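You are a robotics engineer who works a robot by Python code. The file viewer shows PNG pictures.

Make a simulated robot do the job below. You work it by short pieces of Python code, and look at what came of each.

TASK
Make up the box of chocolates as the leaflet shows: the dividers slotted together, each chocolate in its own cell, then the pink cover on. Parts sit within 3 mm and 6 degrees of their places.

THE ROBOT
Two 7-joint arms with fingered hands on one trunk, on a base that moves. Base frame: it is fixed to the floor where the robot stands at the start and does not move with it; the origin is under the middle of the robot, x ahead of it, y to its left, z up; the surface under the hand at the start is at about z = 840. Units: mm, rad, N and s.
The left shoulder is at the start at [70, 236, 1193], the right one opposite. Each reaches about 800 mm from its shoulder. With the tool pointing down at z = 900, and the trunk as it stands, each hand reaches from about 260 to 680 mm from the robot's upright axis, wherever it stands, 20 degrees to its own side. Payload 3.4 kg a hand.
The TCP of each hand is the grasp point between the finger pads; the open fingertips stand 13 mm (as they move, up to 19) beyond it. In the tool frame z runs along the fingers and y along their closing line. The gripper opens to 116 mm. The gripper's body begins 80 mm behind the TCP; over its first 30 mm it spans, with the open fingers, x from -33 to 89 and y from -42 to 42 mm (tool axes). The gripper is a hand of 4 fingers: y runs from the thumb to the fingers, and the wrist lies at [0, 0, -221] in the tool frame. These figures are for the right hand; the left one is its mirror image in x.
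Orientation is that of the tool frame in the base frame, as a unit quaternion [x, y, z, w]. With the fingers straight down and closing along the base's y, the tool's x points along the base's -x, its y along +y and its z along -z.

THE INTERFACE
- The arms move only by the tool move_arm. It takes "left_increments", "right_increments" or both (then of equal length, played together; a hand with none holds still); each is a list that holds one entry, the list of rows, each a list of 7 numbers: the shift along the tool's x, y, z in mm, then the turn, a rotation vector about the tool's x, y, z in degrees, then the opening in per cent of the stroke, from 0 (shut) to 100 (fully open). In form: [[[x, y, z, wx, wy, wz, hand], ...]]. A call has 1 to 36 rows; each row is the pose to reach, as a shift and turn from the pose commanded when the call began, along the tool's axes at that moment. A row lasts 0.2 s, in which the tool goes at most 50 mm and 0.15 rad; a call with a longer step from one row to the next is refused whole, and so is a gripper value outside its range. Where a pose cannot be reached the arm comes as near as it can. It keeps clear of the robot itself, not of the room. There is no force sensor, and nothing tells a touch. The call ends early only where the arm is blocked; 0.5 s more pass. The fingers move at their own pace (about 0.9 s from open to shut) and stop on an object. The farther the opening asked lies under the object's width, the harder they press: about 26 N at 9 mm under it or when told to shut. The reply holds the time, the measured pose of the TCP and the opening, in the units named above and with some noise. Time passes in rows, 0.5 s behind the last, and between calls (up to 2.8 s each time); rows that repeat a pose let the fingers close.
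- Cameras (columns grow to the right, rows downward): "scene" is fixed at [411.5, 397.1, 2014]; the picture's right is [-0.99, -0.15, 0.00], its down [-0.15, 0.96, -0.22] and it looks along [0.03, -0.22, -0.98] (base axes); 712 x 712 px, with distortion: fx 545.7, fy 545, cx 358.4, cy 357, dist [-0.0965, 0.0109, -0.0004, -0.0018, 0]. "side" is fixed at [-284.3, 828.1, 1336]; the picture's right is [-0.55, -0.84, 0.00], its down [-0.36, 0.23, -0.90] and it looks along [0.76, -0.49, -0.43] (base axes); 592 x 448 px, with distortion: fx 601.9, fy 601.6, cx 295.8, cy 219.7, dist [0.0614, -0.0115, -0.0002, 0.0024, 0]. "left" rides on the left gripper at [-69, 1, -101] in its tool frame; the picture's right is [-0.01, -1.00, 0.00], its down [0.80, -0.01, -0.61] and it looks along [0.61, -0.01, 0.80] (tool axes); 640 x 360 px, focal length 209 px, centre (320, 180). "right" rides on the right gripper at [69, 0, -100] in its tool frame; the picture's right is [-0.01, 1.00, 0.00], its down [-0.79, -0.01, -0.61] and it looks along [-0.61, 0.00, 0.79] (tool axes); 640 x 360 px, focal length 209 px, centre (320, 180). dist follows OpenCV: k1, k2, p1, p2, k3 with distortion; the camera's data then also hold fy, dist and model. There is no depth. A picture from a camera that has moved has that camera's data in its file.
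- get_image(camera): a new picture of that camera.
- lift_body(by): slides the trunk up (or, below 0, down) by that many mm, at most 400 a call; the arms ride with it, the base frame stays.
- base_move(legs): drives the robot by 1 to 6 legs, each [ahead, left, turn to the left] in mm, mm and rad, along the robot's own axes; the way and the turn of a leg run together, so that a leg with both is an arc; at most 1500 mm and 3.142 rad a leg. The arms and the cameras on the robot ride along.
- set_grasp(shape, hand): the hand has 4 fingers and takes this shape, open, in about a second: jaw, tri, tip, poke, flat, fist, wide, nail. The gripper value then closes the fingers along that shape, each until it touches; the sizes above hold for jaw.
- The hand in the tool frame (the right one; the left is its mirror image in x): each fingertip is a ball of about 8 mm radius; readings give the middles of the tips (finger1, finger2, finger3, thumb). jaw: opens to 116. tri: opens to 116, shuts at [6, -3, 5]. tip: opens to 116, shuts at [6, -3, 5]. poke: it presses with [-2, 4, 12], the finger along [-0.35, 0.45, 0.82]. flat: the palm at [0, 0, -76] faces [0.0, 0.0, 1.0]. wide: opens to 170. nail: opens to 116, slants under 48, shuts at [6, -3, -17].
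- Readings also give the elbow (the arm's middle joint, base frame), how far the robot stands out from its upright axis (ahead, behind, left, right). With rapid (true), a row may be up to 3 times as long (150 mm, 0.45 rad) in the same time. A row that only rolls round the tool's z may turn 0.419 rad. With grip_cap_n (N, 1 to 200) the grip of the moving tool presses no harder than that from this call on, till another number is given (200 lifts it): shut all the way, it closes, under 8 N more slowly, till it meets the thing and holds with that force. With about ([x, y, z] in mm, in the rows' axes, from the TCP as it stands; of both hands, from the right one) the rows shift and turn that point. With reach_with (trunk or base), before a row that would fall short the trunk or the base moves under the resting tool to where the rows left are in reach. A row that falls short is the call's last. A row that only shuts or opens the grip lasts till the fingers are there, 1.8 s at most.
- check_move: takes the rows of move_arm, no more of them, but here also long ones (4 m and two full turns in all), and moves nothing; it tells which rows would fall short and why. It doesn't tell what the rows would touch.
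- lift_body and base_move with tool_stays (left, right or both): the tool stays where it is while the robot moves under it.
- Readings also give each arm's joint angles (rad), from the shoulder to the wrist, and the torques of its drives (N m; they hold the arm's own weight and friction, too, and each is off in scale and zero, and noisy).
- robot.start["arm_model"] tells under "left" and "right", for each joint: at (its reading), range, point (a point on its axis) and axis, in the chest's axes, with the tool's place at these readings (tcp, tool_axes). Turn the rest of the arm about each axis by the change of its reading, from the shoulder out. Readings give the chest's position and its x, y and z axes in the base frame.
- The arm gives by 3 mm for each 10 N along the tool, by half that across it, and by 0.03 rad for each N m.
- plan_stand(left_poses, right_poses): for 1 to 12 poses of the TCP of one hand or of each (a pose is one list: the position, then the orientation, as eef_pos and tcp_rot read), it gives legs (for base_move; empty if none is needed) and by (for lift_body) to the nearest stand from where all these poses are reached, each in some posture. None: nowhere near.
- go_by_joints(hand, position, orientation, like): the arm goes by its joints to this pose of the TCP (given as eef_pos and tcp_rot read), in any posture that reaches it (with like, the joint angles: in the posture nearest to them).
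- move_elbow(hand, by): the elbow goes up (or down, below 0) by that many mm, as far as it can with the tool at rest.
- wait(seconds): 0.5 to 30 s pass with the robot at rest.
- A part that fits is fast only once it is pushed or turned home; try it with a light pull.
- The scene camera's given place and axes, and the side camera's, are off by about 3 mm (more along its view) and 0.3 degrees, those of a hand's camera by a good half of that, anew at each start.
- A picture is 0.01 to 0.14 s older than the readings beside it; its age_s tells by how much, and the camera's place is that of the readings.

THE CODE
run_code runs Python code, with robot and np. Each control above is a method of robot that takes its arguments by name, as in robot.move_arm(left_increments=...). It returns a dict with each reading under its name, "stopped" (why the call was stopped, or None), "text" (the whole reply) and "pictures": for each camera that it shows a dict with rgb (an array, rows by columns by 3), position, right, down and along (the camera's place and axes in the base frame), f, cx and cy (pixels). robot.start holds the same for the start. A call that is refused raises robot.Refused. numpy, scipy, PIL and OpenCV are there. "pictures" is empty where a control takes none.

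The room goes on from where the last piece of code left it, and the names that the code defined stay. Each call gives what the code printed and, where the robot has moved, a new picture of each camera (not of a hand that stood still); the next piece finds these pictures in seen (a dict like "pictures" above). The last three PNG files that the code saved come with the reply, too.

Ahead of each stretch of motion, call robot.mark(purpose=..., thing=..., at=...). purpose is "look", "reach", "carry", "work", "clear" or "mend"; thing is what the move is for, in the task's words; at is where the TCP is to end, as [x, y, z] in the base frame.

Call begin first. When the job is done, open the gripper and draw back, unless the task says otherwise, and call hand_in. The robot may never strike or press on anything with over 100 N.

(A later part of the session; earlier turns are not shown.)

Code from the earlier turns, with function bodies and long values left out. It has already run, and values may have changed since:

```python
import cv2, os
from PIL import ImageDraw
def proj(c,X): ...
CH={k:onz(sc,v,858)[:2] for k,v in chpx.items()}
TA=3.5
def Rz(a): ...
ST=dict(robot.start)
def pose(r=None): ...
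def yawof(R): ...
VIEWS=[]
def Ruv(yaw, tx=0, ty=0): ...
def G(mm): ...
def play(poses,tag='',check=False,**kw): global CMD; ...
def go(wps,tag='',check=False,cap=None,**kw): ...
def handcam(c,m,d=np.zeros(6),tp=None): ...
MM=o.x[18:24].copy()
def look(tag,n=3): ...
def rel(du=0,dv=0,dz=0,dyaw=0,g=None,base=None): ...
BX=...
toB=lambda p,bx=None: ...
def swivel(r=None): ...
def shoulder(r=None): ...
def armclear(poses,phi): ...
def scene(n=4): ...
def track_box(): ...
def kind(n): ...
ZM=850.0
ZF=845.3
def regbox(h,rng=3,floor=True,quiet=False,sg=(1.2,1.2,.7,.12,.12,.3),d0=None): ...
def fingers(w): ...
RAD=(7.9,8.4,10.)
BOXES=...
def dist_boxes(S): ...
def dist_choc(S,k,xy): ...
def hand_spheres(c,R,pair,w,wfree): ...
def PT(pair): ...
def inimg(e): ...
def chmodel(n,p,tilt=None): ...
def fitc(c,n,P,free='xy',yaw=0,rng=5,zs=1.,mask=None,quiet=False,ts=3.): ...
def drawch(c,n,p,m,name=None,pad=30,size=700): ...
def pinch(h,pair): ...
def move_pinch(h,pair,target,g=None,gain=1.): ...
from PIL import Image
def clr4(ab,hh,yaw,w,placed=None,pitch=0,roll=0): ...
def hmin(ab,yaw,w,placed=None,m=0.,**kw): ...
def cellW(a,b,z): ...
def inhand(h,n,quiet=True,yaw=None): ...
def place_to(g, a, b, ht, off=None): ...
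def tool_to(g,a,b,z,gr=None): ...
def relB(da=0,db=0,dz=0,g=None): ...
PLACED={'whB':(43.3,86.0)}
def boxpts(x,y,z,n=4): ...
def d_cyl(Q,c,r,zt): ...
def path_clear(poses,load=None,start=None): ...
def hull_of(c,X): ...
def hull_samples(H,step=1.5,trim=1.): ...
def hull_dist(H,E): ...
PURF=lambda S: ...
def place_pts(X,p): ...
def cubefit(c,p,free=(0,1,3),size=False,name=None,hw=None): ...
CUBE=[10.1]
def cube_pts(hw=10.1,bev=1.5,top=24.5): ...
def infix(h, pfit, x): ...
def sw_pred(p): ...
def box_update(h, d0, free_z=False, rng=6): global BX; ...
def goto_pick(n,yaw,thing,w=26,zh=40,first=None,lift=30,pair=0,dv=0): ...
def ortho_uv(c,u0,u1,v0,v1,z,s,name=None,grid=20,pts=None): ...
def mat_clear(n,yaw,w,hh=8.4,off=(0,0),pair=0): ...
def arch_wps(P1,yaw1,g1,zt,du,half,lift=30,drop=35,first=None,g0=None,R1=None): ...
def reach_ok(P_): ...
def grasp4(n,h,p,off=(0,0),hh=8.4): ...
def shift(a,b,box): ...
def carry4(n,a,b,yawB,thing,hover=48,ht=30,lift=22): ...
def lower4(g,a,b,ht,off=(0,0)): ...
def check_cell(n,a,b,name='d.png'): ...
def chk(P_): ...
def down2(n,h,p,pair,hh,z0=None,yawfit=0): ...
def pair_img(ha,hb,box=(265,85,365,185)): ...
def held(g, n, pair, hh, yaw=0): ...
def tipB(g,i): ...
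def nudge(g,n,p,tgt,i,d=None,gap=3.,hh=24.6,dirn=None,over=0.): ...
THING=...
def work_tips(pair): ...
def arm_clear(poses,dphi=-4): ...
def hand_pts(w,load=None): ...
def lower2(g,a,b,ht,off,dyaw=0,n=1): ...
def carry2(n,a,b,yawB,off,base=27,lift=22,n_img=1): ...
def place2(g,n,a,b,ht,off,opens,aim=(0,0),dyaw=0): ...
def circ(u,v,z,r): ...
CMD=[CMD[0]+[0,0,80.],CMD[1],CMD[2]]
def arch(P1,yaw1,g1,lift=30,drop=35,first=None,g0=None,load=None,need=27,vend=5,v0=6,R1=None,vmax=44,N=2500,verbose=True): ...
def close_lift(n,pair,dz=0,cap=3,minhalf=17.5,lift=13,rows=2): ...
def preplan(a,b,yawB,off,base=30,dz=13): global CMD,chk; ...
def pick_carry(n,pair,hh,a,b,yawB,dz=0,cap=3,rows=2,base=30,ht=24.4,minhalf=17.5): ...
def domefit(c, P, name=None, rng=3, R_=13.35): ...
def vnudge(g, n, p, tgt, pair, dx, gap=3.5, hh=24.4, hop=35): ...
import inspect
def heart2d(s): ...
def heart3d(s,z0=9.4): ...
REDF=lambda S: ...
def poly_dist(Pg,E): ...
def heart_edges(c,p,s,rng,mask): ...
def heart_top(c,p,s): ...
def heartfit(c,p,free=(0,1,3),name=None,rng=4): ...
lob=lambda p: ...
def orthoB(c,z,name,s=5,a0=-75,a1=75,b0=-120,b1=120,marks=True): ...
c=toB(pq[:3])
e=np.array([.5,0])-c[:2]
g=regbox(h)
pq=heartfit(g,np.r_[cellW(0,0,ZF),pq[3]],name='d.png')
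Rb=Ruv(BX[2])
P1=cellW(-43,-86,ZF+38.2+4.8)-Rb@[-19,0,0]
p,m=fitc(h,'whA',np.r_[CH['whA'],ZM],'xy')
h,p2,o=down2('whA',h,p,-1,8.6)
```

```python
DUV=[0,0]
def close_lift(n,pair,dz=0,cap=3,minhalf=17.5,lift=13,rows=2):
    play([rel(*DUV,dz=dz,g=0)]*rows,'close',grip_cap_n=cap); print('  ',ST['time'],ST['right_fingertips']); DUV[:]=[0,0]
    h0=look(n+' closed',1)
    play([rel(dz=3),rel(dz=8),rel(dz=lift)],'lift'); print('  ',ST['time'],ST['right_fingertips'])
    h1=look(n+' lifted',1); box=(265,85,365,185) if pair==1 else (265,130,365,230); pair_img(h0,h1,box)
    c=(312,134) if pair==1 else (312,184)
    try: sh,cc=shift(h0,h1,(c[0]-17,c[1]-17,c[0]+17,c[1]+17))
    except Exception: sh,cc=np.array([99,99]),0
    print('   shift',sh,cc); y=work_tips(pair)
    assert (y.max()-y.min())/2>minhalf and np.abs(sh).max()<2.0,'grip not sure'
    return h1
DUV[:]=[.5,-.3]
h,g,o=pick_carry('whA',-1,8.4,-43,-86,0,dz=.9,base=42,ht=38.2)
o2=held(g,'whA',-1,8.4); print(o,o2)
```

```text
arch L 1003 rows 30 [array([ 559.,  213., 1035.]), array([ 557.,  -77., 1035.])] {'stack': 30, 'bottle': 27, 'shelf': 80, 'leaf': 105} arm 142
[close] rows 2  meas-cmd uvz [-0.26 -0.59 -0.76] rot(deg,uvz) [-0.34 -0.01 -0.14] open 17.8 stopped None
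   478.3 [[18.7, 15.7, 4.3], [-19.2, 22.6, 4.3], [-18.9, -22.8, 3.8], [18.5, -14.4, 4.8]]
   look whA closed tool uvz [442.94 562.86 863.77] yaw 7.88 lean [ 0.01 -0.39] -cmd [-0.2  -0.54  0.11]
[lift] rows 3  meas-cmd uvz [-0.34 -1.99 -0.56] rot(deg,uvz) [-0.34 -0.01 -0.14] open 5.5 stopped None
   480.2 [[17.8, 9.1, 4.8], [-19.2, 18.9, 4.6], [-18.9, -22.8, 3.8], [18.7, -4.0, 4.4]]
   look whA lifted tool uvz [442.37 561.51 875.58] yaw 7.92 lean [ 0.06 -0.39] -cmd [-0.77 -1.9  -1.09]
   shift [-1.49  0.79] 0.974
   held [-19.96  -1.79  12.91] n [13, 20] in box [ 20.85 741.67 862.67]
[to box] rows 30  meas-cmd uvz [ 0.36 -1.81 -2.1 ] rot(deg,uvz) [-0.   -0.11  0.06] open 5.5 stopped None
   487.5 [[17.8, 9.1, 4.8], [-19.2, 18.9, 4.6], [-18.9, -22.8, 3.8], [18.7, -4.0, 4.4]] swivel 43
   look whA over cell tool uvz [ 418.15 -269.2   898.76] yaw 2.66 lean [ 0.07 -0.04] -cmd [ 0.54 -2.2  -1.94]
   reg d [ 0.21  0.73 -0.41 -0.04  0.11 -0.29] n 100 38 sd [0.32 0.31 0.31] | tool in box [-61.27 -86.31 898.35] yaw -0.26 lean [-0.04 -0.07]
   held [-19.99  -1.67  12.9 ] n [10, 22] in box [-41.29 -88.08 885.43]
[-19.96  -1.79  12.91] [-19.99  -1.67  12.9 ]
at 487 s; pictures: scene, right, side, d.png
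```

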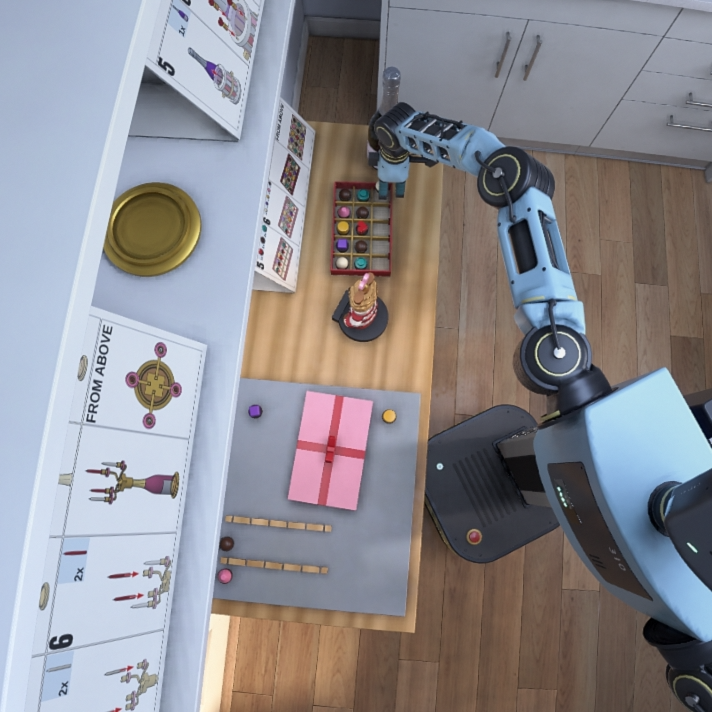

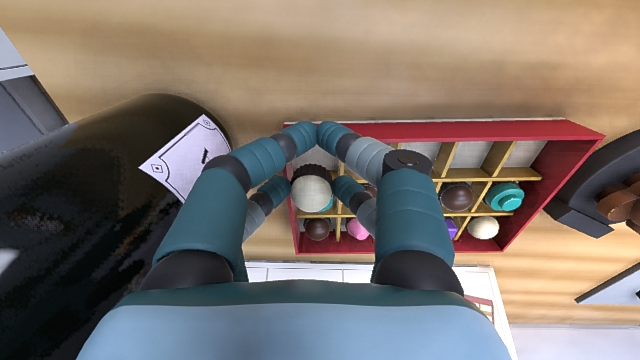

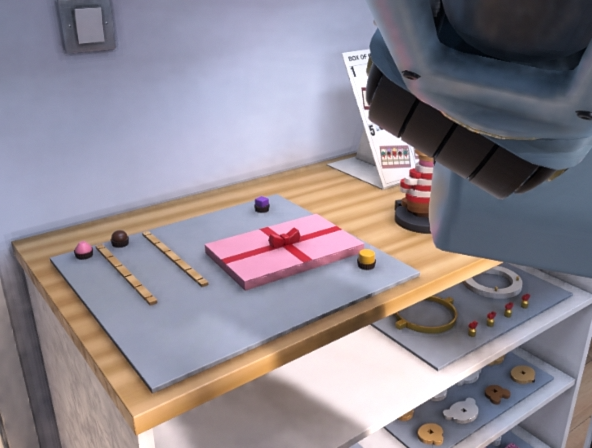

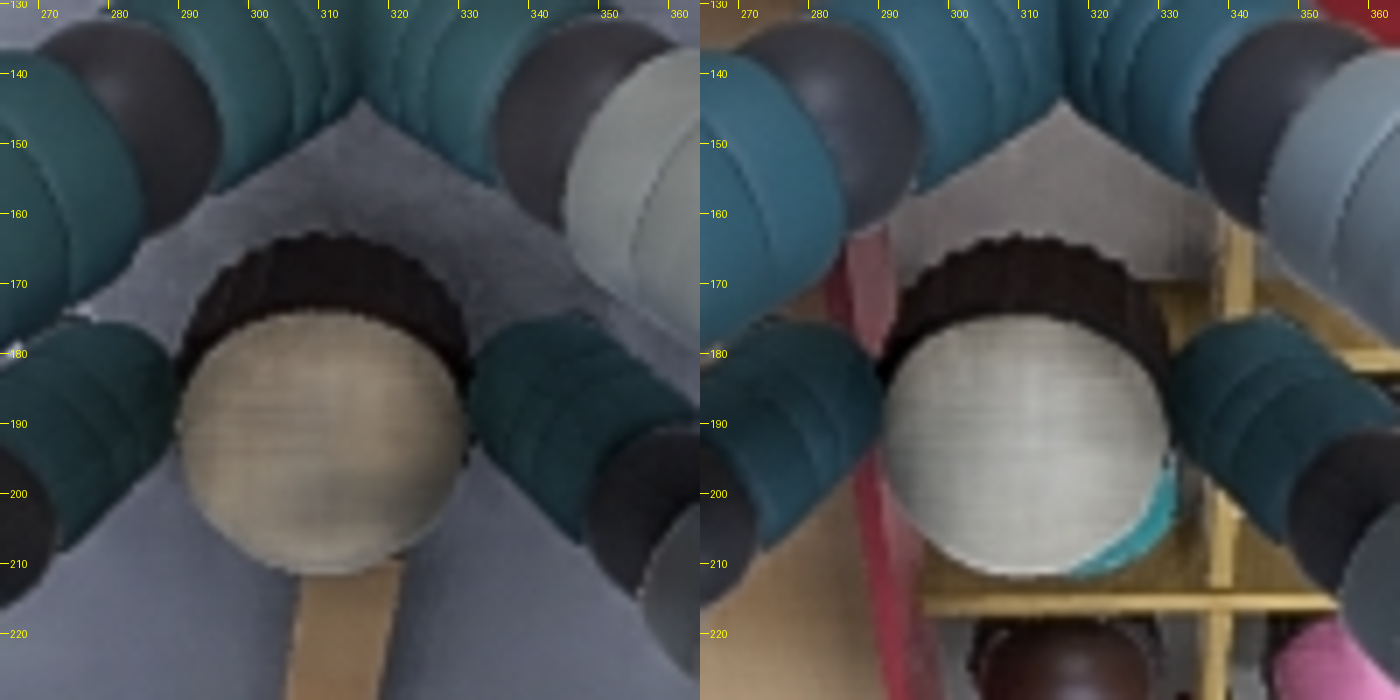

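```python
o2=np.array([-19.9,-.3,12.9])
place2(g,'whA',-43,-86,38.2,o2,(20,23.2,26.4,29.6,33),aim=(.3,0))
g,p=check_cell('whA',-43,-86)
```

```text
[down] rows 2  meas-cmd uvz [-0.03 -3.06 -1.05] rot(deg,uvz) [ 0.11 -0.12  0.06] open 5.5 stopped None
   look low tool uvz [ 417.05 -268.31  889.63] yaw 2.63 lean [0.12 0.02] -cmd [ 0.79 -1.96 -1.03]
   reg d [ 0.82  1.67 -0.63 -0.08  0.11 -0.35] n 103 43 sd [0.31 0.29 0.31] | tool in box [-61.67 -84.45 888.99] yaw -0.35 lean [ 0.01 -0.06]
   centre [-41.77 -84.89] base 30.8 tips h 38.9
[open] rows 5  meas-cmd uvz [-0.14 -3.25 -0.95] rot(deg,uvz) [-0.   -0.11  0.06] open 32.8 stopped None
   490.2 [[18.4, 23.7, 4.6], [-18.3, 23.7, 4.5], [-18.7, -23.8, 3.5], [19.0, -23.6, 4.8]]
   look whA released tool uvz [ 416.92 -268.49  889.72] yaw 2.64 lean [ 0.11 -0.06] -cmd [ 0.67 -2.14 -0.94]
   reg d [ 0.64  1.82 -0.62 -0.05  0.11 -0.44] n 115 62 sd [0.27 0.25 0.31] | tool in box [-61.97 -84.47 889.1 ] yaw -0.43 lean [-0.   -0.11]
   fitc whA uvz [ 432.52 -262.15  845.3 ] yaw -3.5 tilt [0. 0.] bias [-0.02 -0.12] n [4, 19] res 0.14
    whA in box [-46.83 -80.63] error [-3.83  5.37]
at 490 s; pictures: scene, right, side, d.png
```

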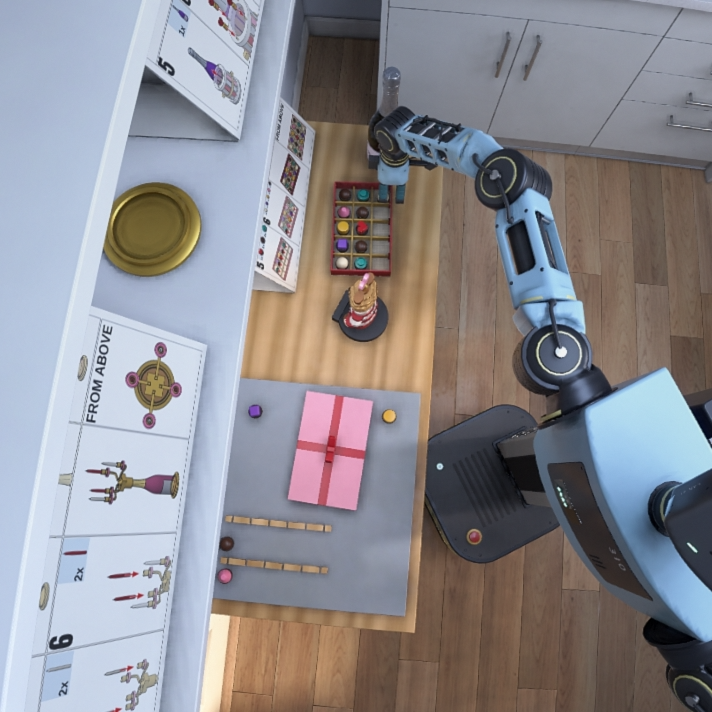

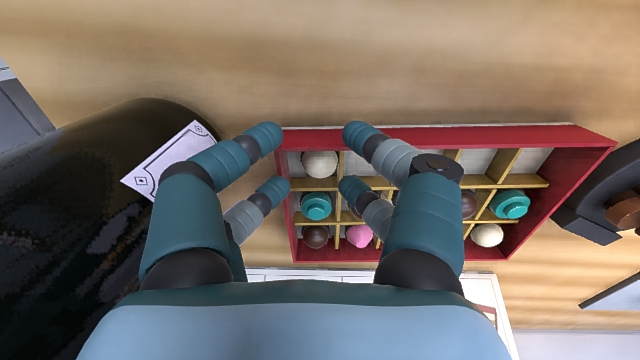

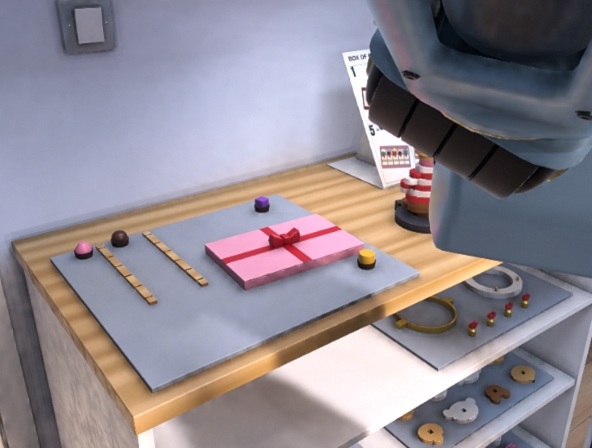

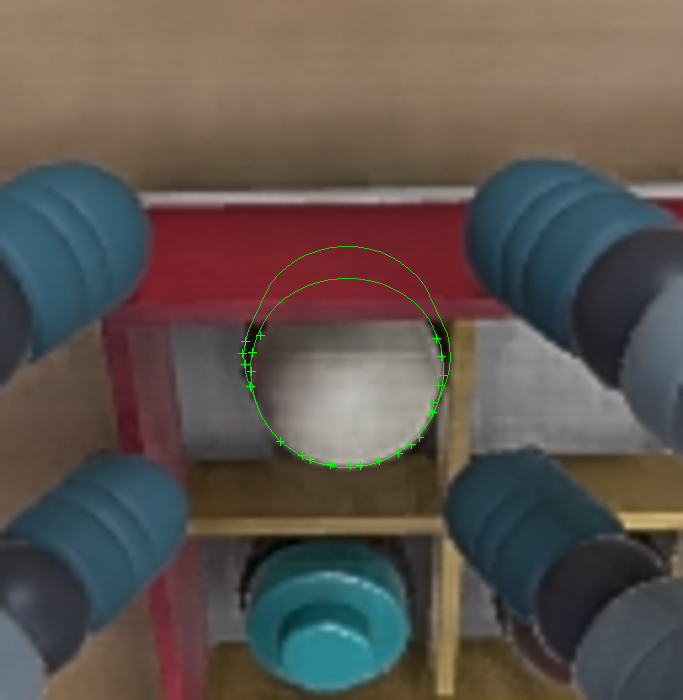

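```python
print(BOXES,RAD); print([ (w,np.round(fingers(w),1).tolist()) for w in (0,33,60)])
def wallview(c,a,name,s=8,b0=-110,b1=110):
    Z,B=np.meshgrid(35-(np.arange(int(40*s))+.5)/s,b1-(np.arange(int((b1-b0)*s))+.5)/s,indexing='ij')
    O=cellW(a,0,ZF); X=O+Z[...,None]*np.array([0,0,1.])+B[...,None]*(cellW(a,1,ZF)-O)
    uv=proj(c,X).astype(np.float32); im=cv2.remap(c['rgb'],uv[...,0],uv[...,1],cv2.INTER_CUBIC); im=Image.fromarray((255*(im/255.)**.6).astype(np.uint8)); d=ImageDraw.Draw(im,'RGBA')
    for z in range(0,35,5): d.line([(0,(35-z)*s),(30,(35-z)*s)],fill=(0,255,255,255)); d.text((32,(35-z)*s-5),str(z))
    if name: im.save(name)
    return im
vs=[v for v in VIEWS if v['tag'] in ('heart free','brC released','pinkA over cell')]
im=Image.new('RGB',(1320,240*3))
for i,v in enumerate(vs[:3]): im.paste(wallview(regbox(handcam(v,MM),quiet=True),61.,None,s=6),(0,240*i)); print(v['tag'])
im.save('a.png')
```

```text
[((64.5, 67.5), (-110.5, 110.5), 28.8), ((-67.5, -64.5), (-110.5, 110.5), 28.8), ((-67.5, 67.5), (107.5, 110.5), 28.8), ((-67.5, 67.5), (-110.5, -107.5), 28.8), ((-64.5, 64.5), (-66.0, -63.0), 15), ((60.3, 64.5), (-69.4, -59.6), 18), ((-64.5, -60.3), (-69.4, -59.6), 18), ((-64.5, 64.5), (-23.0, -20.0), 15), ((60.3, 64.5), (-26.4, -16.6), 18), ((-64.5, -60.3), (-26.4, -16.6), 18), ((-64.5, 64.5), (20.0, 23.0), 15), ((60.3, 64.5), (16.6, 26.4), 18), ((-64.5, -60.3), (16.6, 26.4), 18), ((-64.5, 64.5), (63.0, 66.0), 15), ((60.3, 64.5), (59.6, 69.4), 18), ((-64.5, -60.3), (59.6, 69.4), 18), ((-23.0, -20.0), (-107.5, 107.5), 15), ((20.0, 23.0), (-107.5, 107.5), 15)] (7.9, 8.4, 10.0)
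[(0, [[8.0, 4.5], [18.3, -9.7], [35.7, -36.5]]), (33, [[24.5, 4.5], [34.2, -10.1], [50.1, -37.9]]), (60, [[38.0, 4.5], [47.2, -10.4], [61.7, -38.9]])]
pinkA over cell
brC released
heart free
at 490 s; pictures: a.png
```

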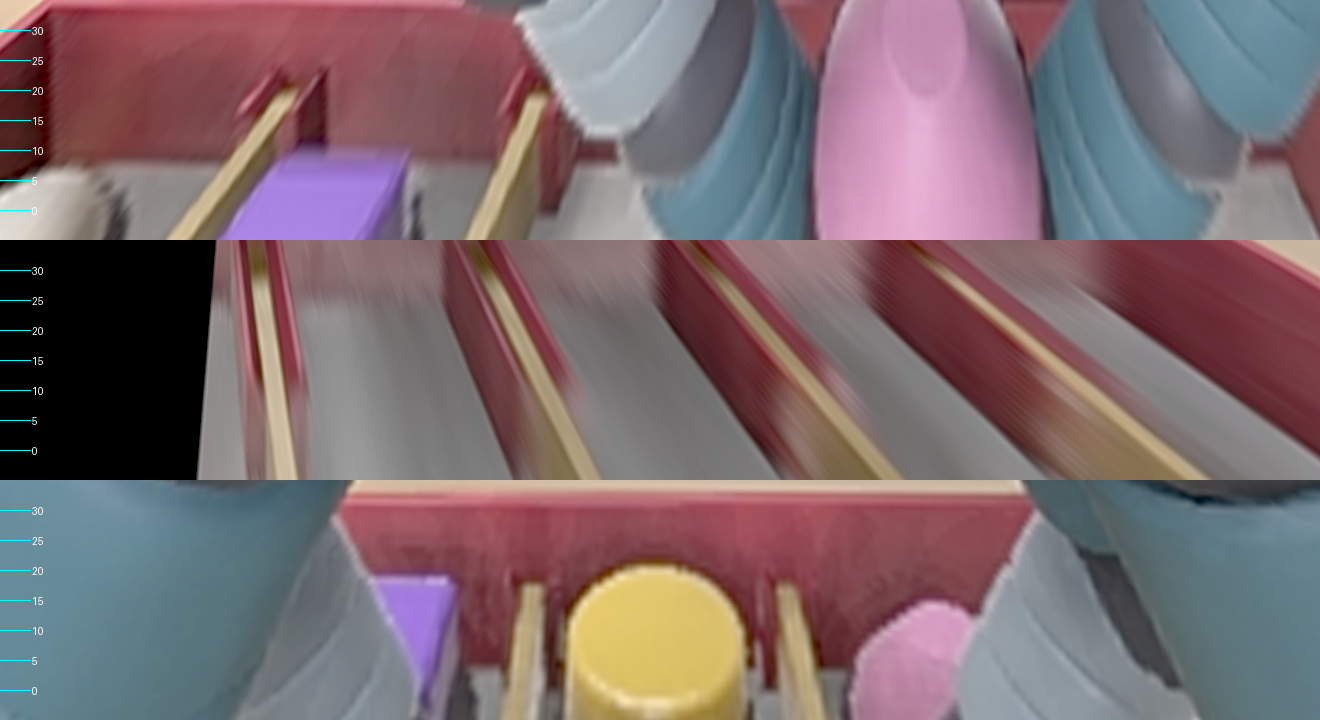

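```python
def tip_path(g,i,pts,ws,cap=8,thing=None,run=True,need=.6):
    # pts: places (a,b,h) of fingertip i; ws: openings
    pt,R=g['tool']; RB=Rz(-TA-BX[2])@R; sx=(1,-1,-1,1)[i]; sy=(1,1,-1,-1)[i]; T=toB(pt)-[0,0,ZF]; rows=[]; cl=[]; prev=(T,CMD[2]*1.16)
    for q,w in zip(pts,ws):
        Tq=np.array(q,float)-RB@[19*sx,sy*(w/2+8),4.8]; rows.append(relB(*(Tq-T),G(w))); d=[]
        for s in (.33,.67,1):
            ww=prev[1]+(w-prev[1])*s; S=hand_spheres(prev[0]+(Tq-prev[0])*s+RB@[19*sx,0,4.8],RB,sx,ww,ww)
            d.append(min([dist_boxes(S)]+[dist_choc(S,kind(k),np.array(v)) for k,v in PLACED.items() if k!=thing]))
        cl.append(round(float(min(d)),1)); prev=(Tq,w)
    print('   clearances',cl)
    if run:
        assert min(cl)>=need
        robot.mark(purpose='work',thing=THING[thing[:2]],at=[float(x) for x in rows[-1][0]]); play(rows,'nudge',grip_cap_n=cap)
    return rows
print(tipB(g,2)-[0,0,ZF])
tip_path(g,2,[(-46,-96,39.5),(-50,-76,39.5),(-52,-61,38),(-52.3,-59,30),(-53.5,-61,25),(-54.2,-66,25),(-52.5,-69,25),(-50.7,-71.7,25)],[26,16,10,10,10,10,10,10],thing='whA')
g,p=check_cell('whA',-43,-86); print(tipB(g,2)-[0,0,ZF])
```

```text
[ -43.16 -109.12   39.04]
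   clearances [2.8, 10.1, 7.6, 4.4, 1.9, 1.4, 1.8, 2.8]
[nudge] rows 8  meas-cmd uvz [ 1.35 -1.    0.47] rot(deg,uvz) [ 0.11 -0.12  0.06] open 9.5 stopped None
   look whA released tool uvz [ 408.81 -242.27  876.37] yaw 2.62 lean [0.11 0.02] -cmd [ 1.36 -1.46 -0.26]
   reg d [-0.21  1.93 -0.83  0.02  0.06 -0.38] n 91 29 sd [0.28 0.26 0.26] | tool in box [-69.73 -57.75 875.54] yaw -0.39 lean [0.06 0.04]
   fitc: too few edges [0, 1]
[-50.81 -70.87  25.45]
at 492 s; pictures: scene, right, side, d.png
```

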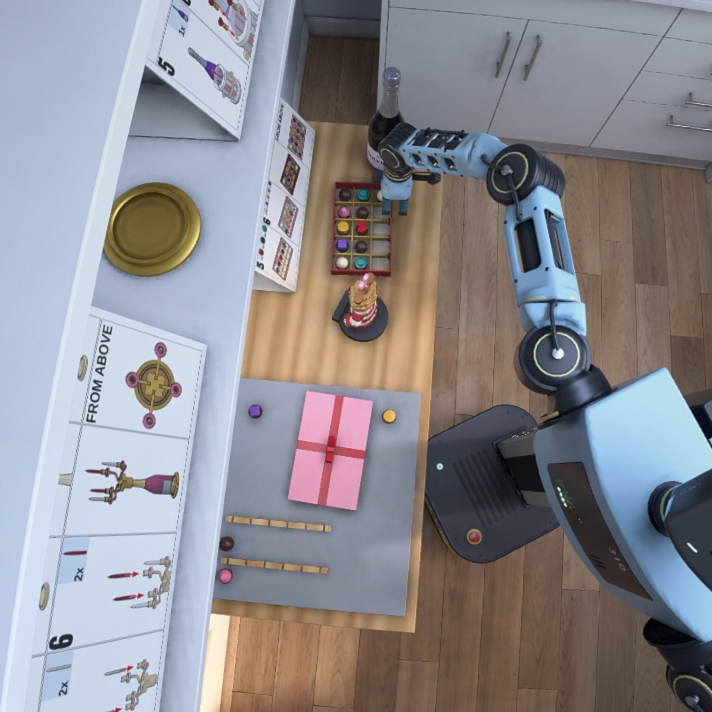

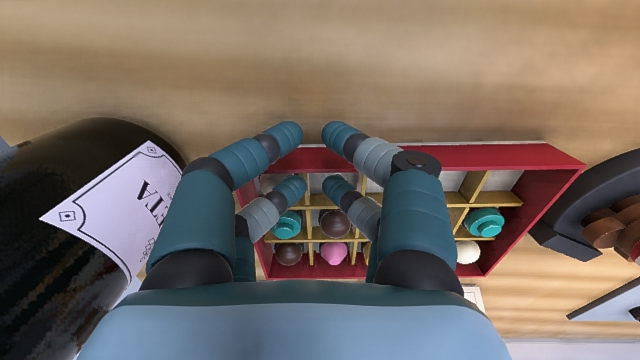

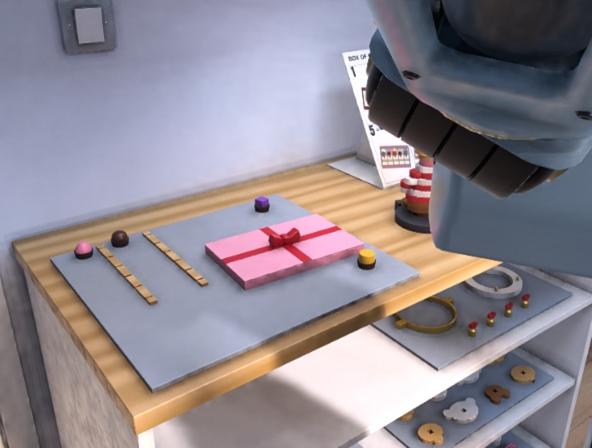

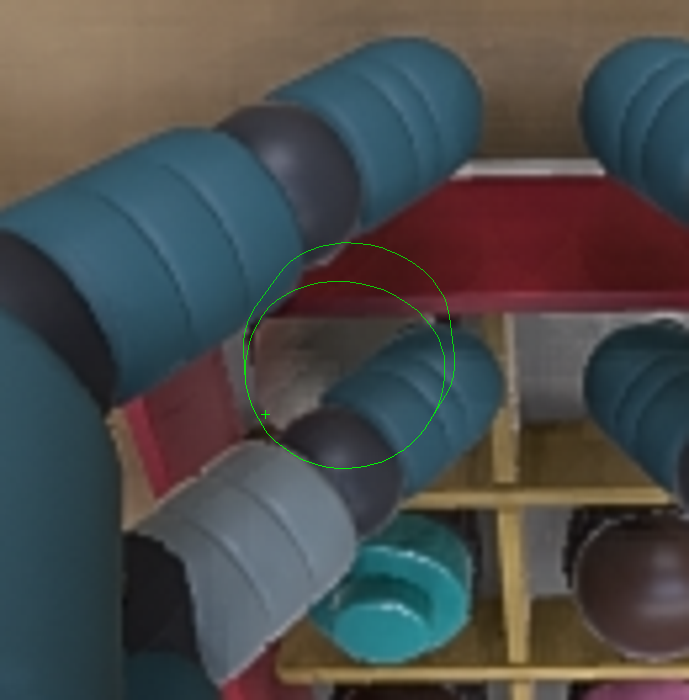

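```python
PLACED['whA']=(-43.5,-85.5)
print(mat_clear('purB',14.5,27,hh=20,pair=-1),CUBE)
h=goto_pick('purB',14.5,THING['pu'],27,zh=42,pair=-1,first=relB(1,3,16))
pc=cubefit(h,np.r_[CH['purB'],ZM,TA+14.5],name='d.png'); pt,R=h['tool']
print('in tool',R.T@(pc[:3]+[0,0,20]-pinch(h,-1)),'yaw err',pc[3]-TA-yawof(R))
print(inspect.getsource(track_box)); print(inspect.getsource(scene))
```

```text
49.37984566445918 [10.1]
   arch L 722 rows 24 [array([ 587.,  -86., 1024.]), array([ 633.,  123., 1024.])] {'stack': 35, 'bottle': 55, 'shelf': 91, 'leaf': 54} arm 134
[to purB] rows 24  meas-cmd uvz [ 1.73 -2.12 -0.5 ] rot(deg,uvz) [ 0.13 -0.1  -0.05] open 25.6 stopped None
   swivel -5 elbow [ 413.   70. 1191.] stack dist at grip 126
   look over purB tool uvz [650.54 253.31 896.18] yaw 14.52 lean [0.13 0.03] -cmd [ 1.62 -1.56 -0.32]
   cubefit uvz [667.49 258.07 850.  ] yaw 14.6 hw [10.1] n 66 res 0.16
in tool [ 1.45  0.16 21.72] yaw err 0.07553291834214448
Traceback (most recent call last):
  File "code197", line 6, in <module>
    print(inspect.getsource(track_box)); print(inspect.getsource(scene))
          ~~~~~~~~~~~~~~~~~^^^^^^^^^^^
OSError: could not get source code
at 498 s; pictures: scene, right, side, d.png
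```

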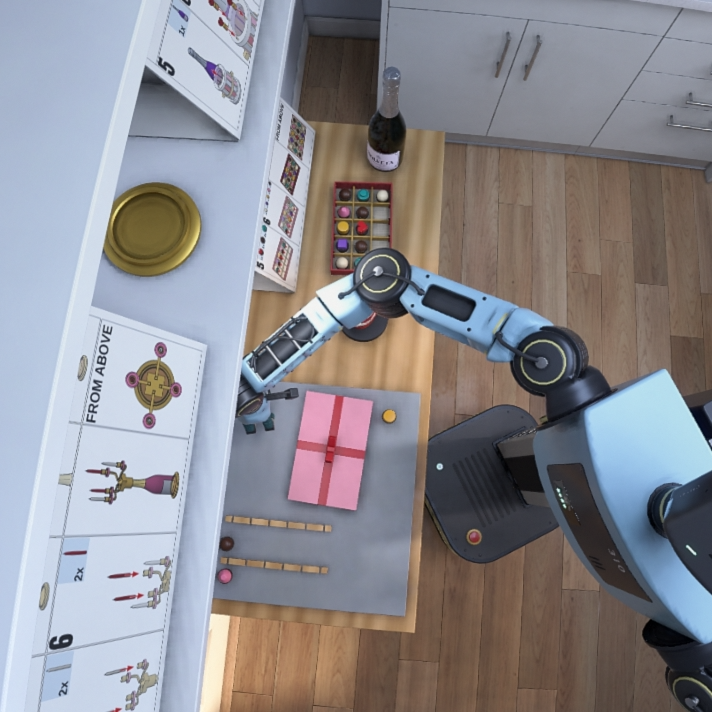

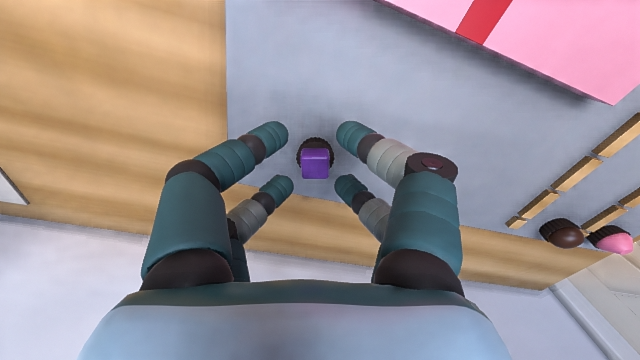

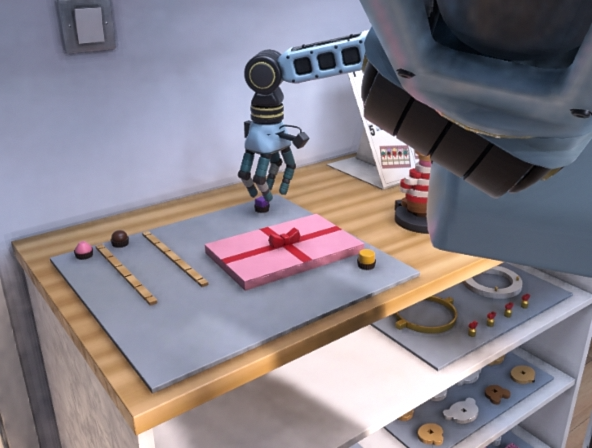

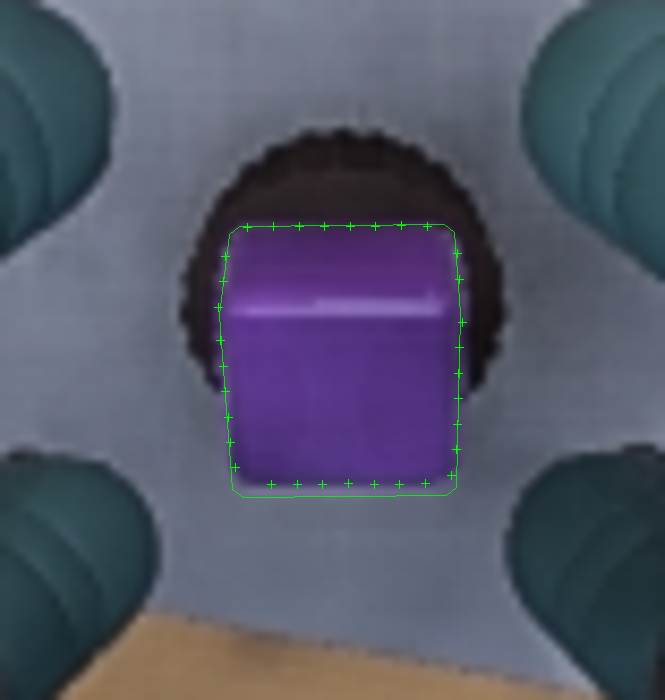

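```python
pcup,m=fitc(h,'purB',pc[:3],'xy',yaw=pc[3])
tg=(pc[:3]+pcup[:3])/2
go([move_pinch(h,-1,tg+[0,0,21.3])],'down',vend=4)
h=look('purB at grip'); pc=cubefit(h,pc,name='d.png'); pcup,m=fitc(h,'purB',pc[:3],'xy',yaw=pc[3]); pt,R=h['tool']
for q in (pc,pcup): print('in tool',R.T@(q[:3]-pt))
print('yaw err',pc[3]-TA-yawof(R),'tips h %.1f'%(pinch(h,-1)[2]-ZM),'by readings %.1f'%((pose()[0]+pose()[1]@PT(-1))[2]-ZM))
c=scene(); orthoB(c,ZF+20,'a.png',s=4)
```

```text
fitc purB uvz [666.14 257.75 850.  ] yaw 14.6 tilt [0. 0.] bias [-0.14 -0.28] n [23, 33] res 0.28
[down] rows 3  meas-cmd uvz [ 0.09 -1.74  0.73] rot(deg,uvz) [ 0.13 -0.1  -0.05] open 25.6 stopped None
   look purB at grip tool uvz [646.8  252.93 876.31] yaw 14.55 lean [ 0.16 -0.01] -cmd [-0.05 -1.59  0.23]
   cubefit uvz [667.6  258.77 850.  ] yaw 14.0 hw [10.1] n 66 res 0.24
   fitc purB uvz [665.98 258.21 850.  ] yaw 14.0 tilt [0. 0.] bias [-0.13 -0.58] n [17, 25] res 0.30
in tool [-21.53   0.45  26.37]
in tool [-19.83   0.31  26.36]
yaw err -0.5585978274956425 tips h 21.9 by readings 22.3
at 499 s; pictures: scene, right, side, d.png, a.png
```

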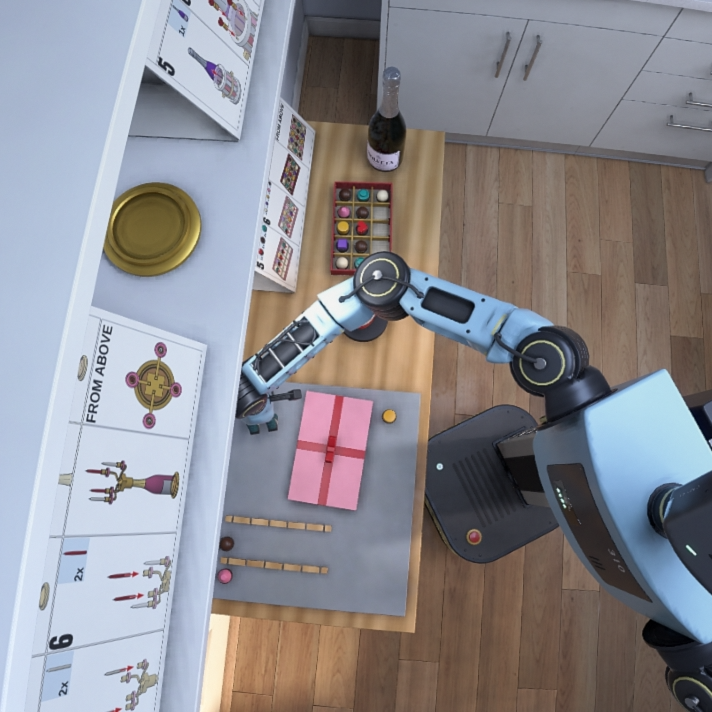

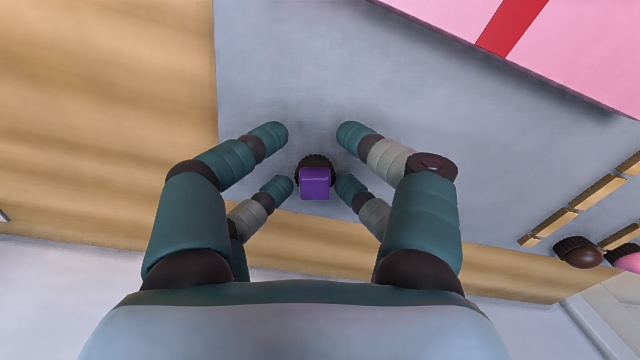

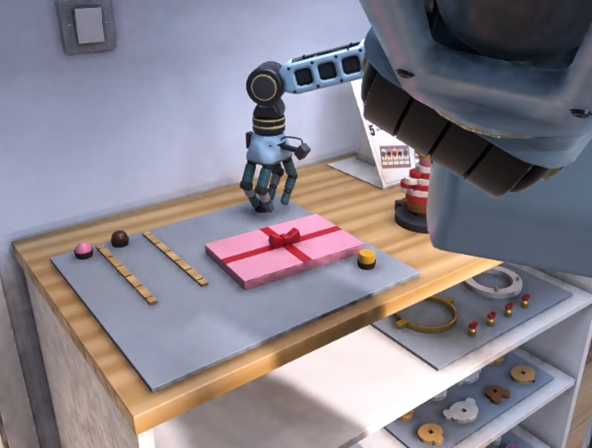

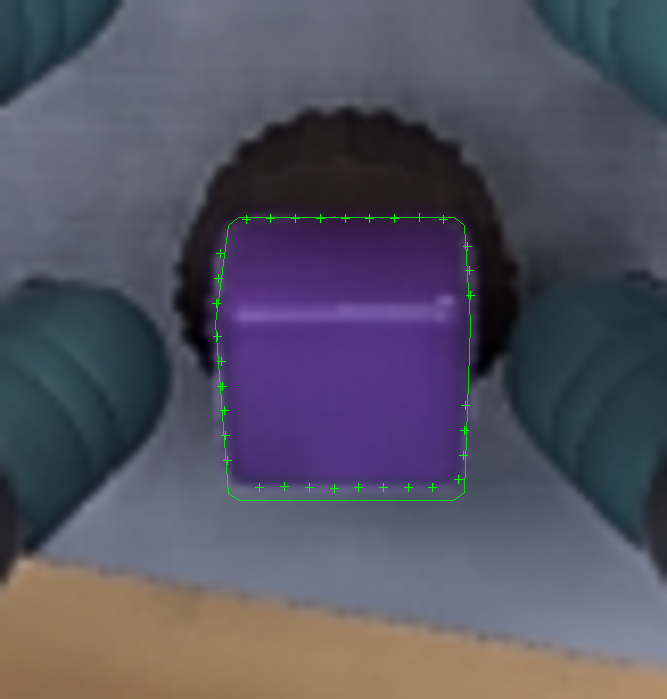

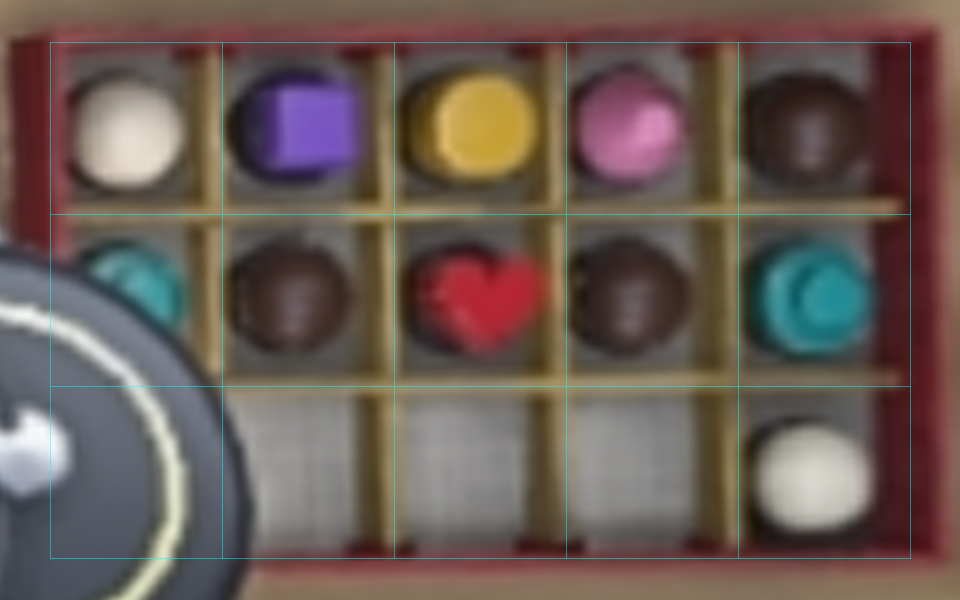

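```python
DUV[:]=[1.,.4]
h,g,o=pick_carry('purB',-1,20.8,-43,-43,0,dz=-1.,cap=4,rows=2,base=30,minhalf=14.5)
pt,R=g['tool']; o=np.array([-19.4,0,25.4])
pq=cubefit(g,np.r_[pt+R@o,TA+yawof(R)],name='e.png'); pk,m=fitc(g,'purB',pq[:3],'xy',yaw=pq[3])
print('held',R.T@(pq[:3]-pt),R.T@(pk[:3]-pt),'yaw in box',pq[3]-TA-BX[2])
pw,m=fitc(g,'whA',cellW(-44,-86,ZF),'xy'); print(None if pw is None else toB(pw[:3]))
```

```text
arch L 681 rows 23 [array([ 631.,  136., 1023.]), array([ 573.,  -89., 1023.])] {'stack': 27, 'bottle': 70, 'shelf': 92, 'leaf': 55} arm 132
[close] rows 2  meas-cmd uvz [-1.71 -2.09  0.43] rot(deg,uvz) [ 0.13 -0.1  -0.05] open 6.3 stopped None
   499.7 [[19.2, 10.0, 5.9], [-18.9, 16.1, 5.0], [-19.4, -18.8, 5.4], [18.7, -6.5, 4.0]]
   look purB closed tool uvz [646.98 253.05 875.3 ] yaw 14.49 lean [0.19 0.03] -cmd [-0.86 -1.86  0.23]
[lift] rows 3  meas-cmd uvz [-1.32 -2.41  0.33] rot(deg,uvz) [ 0.01 -0.11  0.06] open 2.8 stopped None
   501.0 [[19.3, 8.2, 5.2], [-19.6, 16.6, 4.6], [-19.4, -16.6, 4.4], [18.8, -3.9, 4.5]]
   look purB lifted tool uvz [646.73 252.67 887.92] yaw 14.56 lean [ 0.16 -0.01] -cmd [-1.11 -2.24 -0.16]
   shift [-0.37  0.08] 0.896
[to box] rows 23  meas-cmd uvz [-1.31 -1.16 -0.2 ] rot(deg,uvz) [ 0.11 -0.23  0.18] open 2.8 stopped None
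   506.0 [[19.3, 8.2, 5.2], [-19.6, 16.6, 4.6], [-19.4, -16.6, 4.4], [18.8, -3.9, 4.5]] swivel 43
   look purB over cell tool uvz [ 415.26 -225.68  900.75] yaw 2.69 lean [0.28 0.06] -cmd [-0.38 -1.63 -0.35]
   reg d [ 0.76  1.42 -1.36 -0.02  0.15 -0.43] n 97 26 sd [0.28 0.3  0.23] | tool in box [-61.57 -42.03 899.39] yaw -0.37 lean [0.13 0.05]
   cubefit uvz [ 436.89 -224.19  874.03] yaw 3.2 hw [10.1] n 38 res 0.22
   fitc purB uvz [ 436.01 -224.31  874.03] yaw 3.2 tilt [0. 0.] bias [-0.08 -0.1 ] n [9, 20] res 0.17
held [-20.8   -0.77  25.4 ] [-19.92  -0.85  25.4 ] yaw in box 0.5751571802780386
   fitc: too few edges [0, 0]
None
at 506 s; pictures: scene, right, side, d.png, e.png
```

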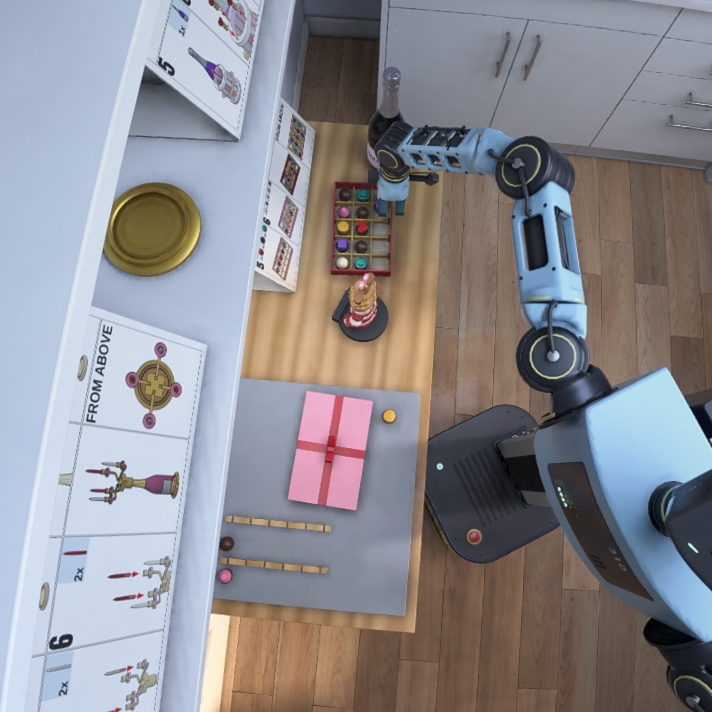

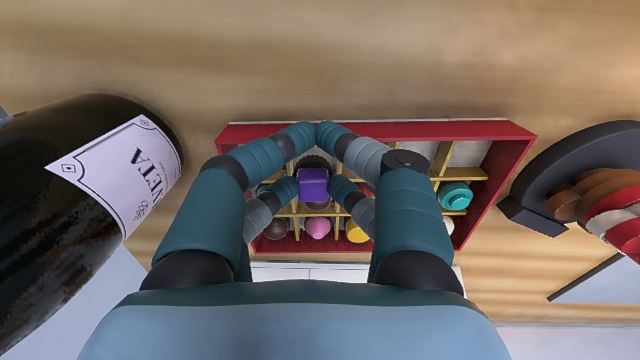

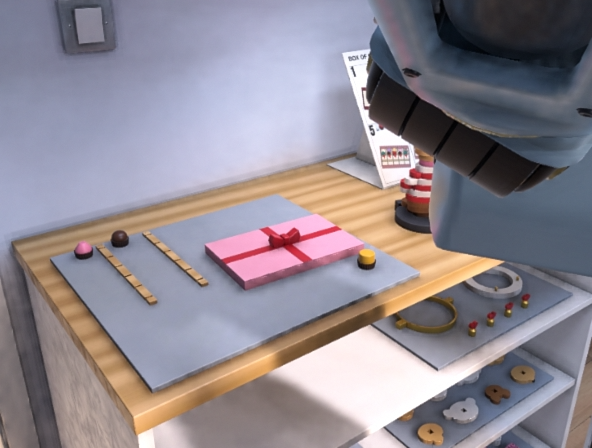

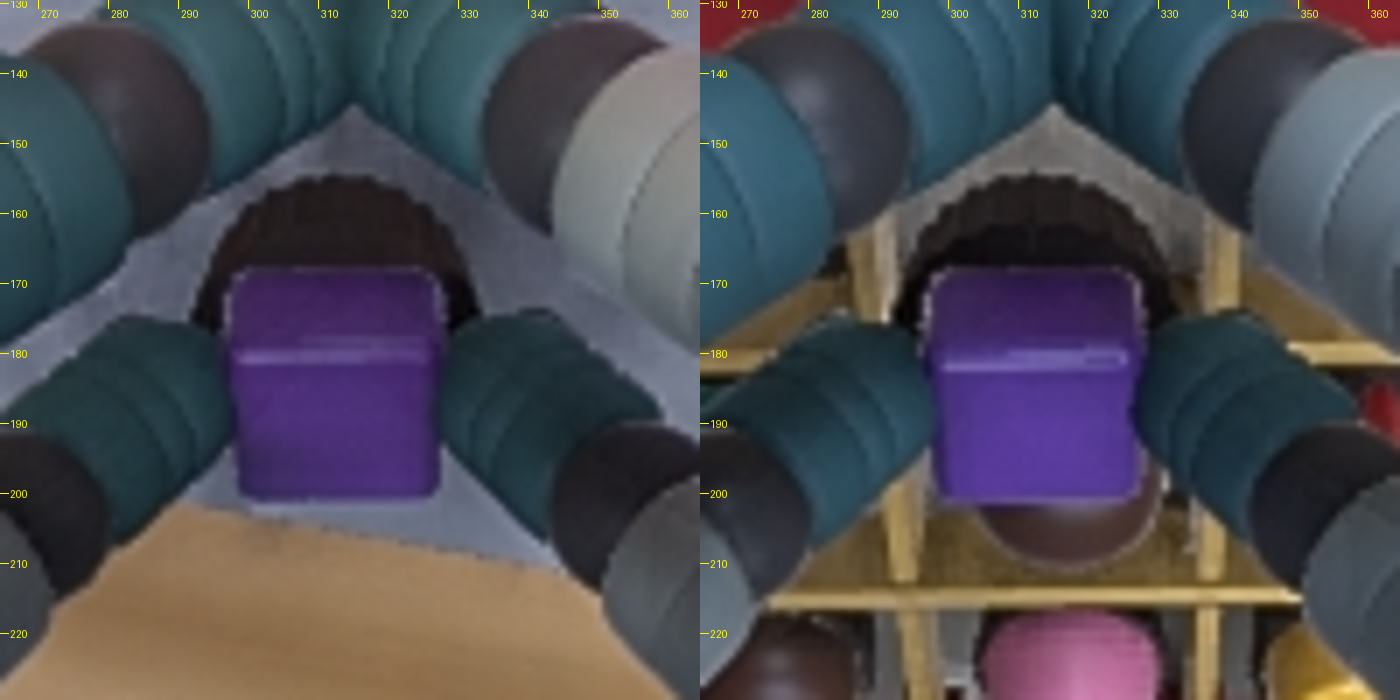

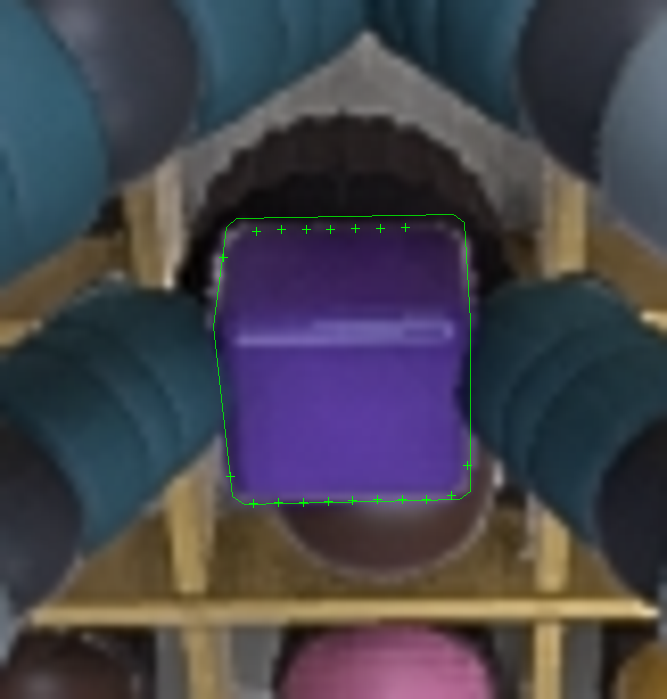

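```python
o2=np.array([-20.1,-.4,25.4])
place2(g,'purB',-43,-43,24.6,o2,(14,19,24),aim=(0,0))
h=look('purB released'); g=regbox(h)
pq=cubefit(g,np.r_[cellW(-43,-43,ZF),TA+BX[2]],name='e.png'); print(toB(pq[:3]),'yaw in box',pq[3]-TA-BX[2]); pk,m=fitc(g,'purB',pq[:3],'xy',yaw=pq[3]); print(toB(pk[:3]))
pw,m=fitc(g,'whA',cellW(-44,-86,ZF),'xy'); print(None if pw is None else toB(pw[:3]))
```

```text
[down] rows 4  meas-cmd uvz [-0.47 -2.5   0.09] rot(deg,uvz) [ 0.11 -0.23  0.29] open 2.8 stopped None
   look low tool uvz [ 414.11 -227.11  876.46] yaw 2.85 lean [0.25 0.05] -cmd [ 0.03 -2.54  0.05]
   reg d [ 0.96  0.88 -0.66 -0.1   0.14 -0.34] n 73 43 sd [0.44 0.47 0.37] | tool in box [-62.61 -43.95 875.8 ] yaw -0.12 lean [ 0.1  -0.04]
   centre [-42.47 -44.41] base 5.1 tips h 25.7
[open] rows 3  meas-cmd uvz [-0.58 -2.59  0.29] rot(deg,uvz) [ 0.11 -0.23  0.18] open 23.9 stopped None
   509.4 [[18.7, 20.1, 4.9], [-18.3, 19.8, 4.5], [-18.6, -20.0, 4.8], [19.5, -20.4, 4.5]]
   look purB released tool uvz [ 414.03 -227.18  876.67] yaw 2.76 lean [0.26 0.03] -cmd [-0.05 -2.61  0.26]
   reg d [ 0.72  0.56 -0.66 -0.06  0.13 -0.45] n 75 53 sd [0.31 0.45 0.35] | tool in box [-62.96 -44.33 876.01] yaw -0.32 lean [ 0.12 -0.02]
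   cubefit uvz [ 433.4  -225.52  845.3 ] yaw 1.6 hw [10.1] n 30 res 0.11
[-44.27 -44.08 845.3 ] yaw in box -1.0741804080635537
   fitc purB uvz [ 432.36 -225.58  845.3 ] yaw 1.6 tilt [0. 0.] bias [-0.01  0.25] n [7, 19] res 0.24
[-45.31 -44.1  845.3 ]
   fitc whA uvz [ 434.68 -267.57  845.3 ] yaw -3.5 tilt [0. 0.] bias [ 0.05 -0.2 ] n [1, 9] res 0.18
[-44.92 -86.15 845.3 ]
at 509 s; pictures: scene, right, side, e.png
```

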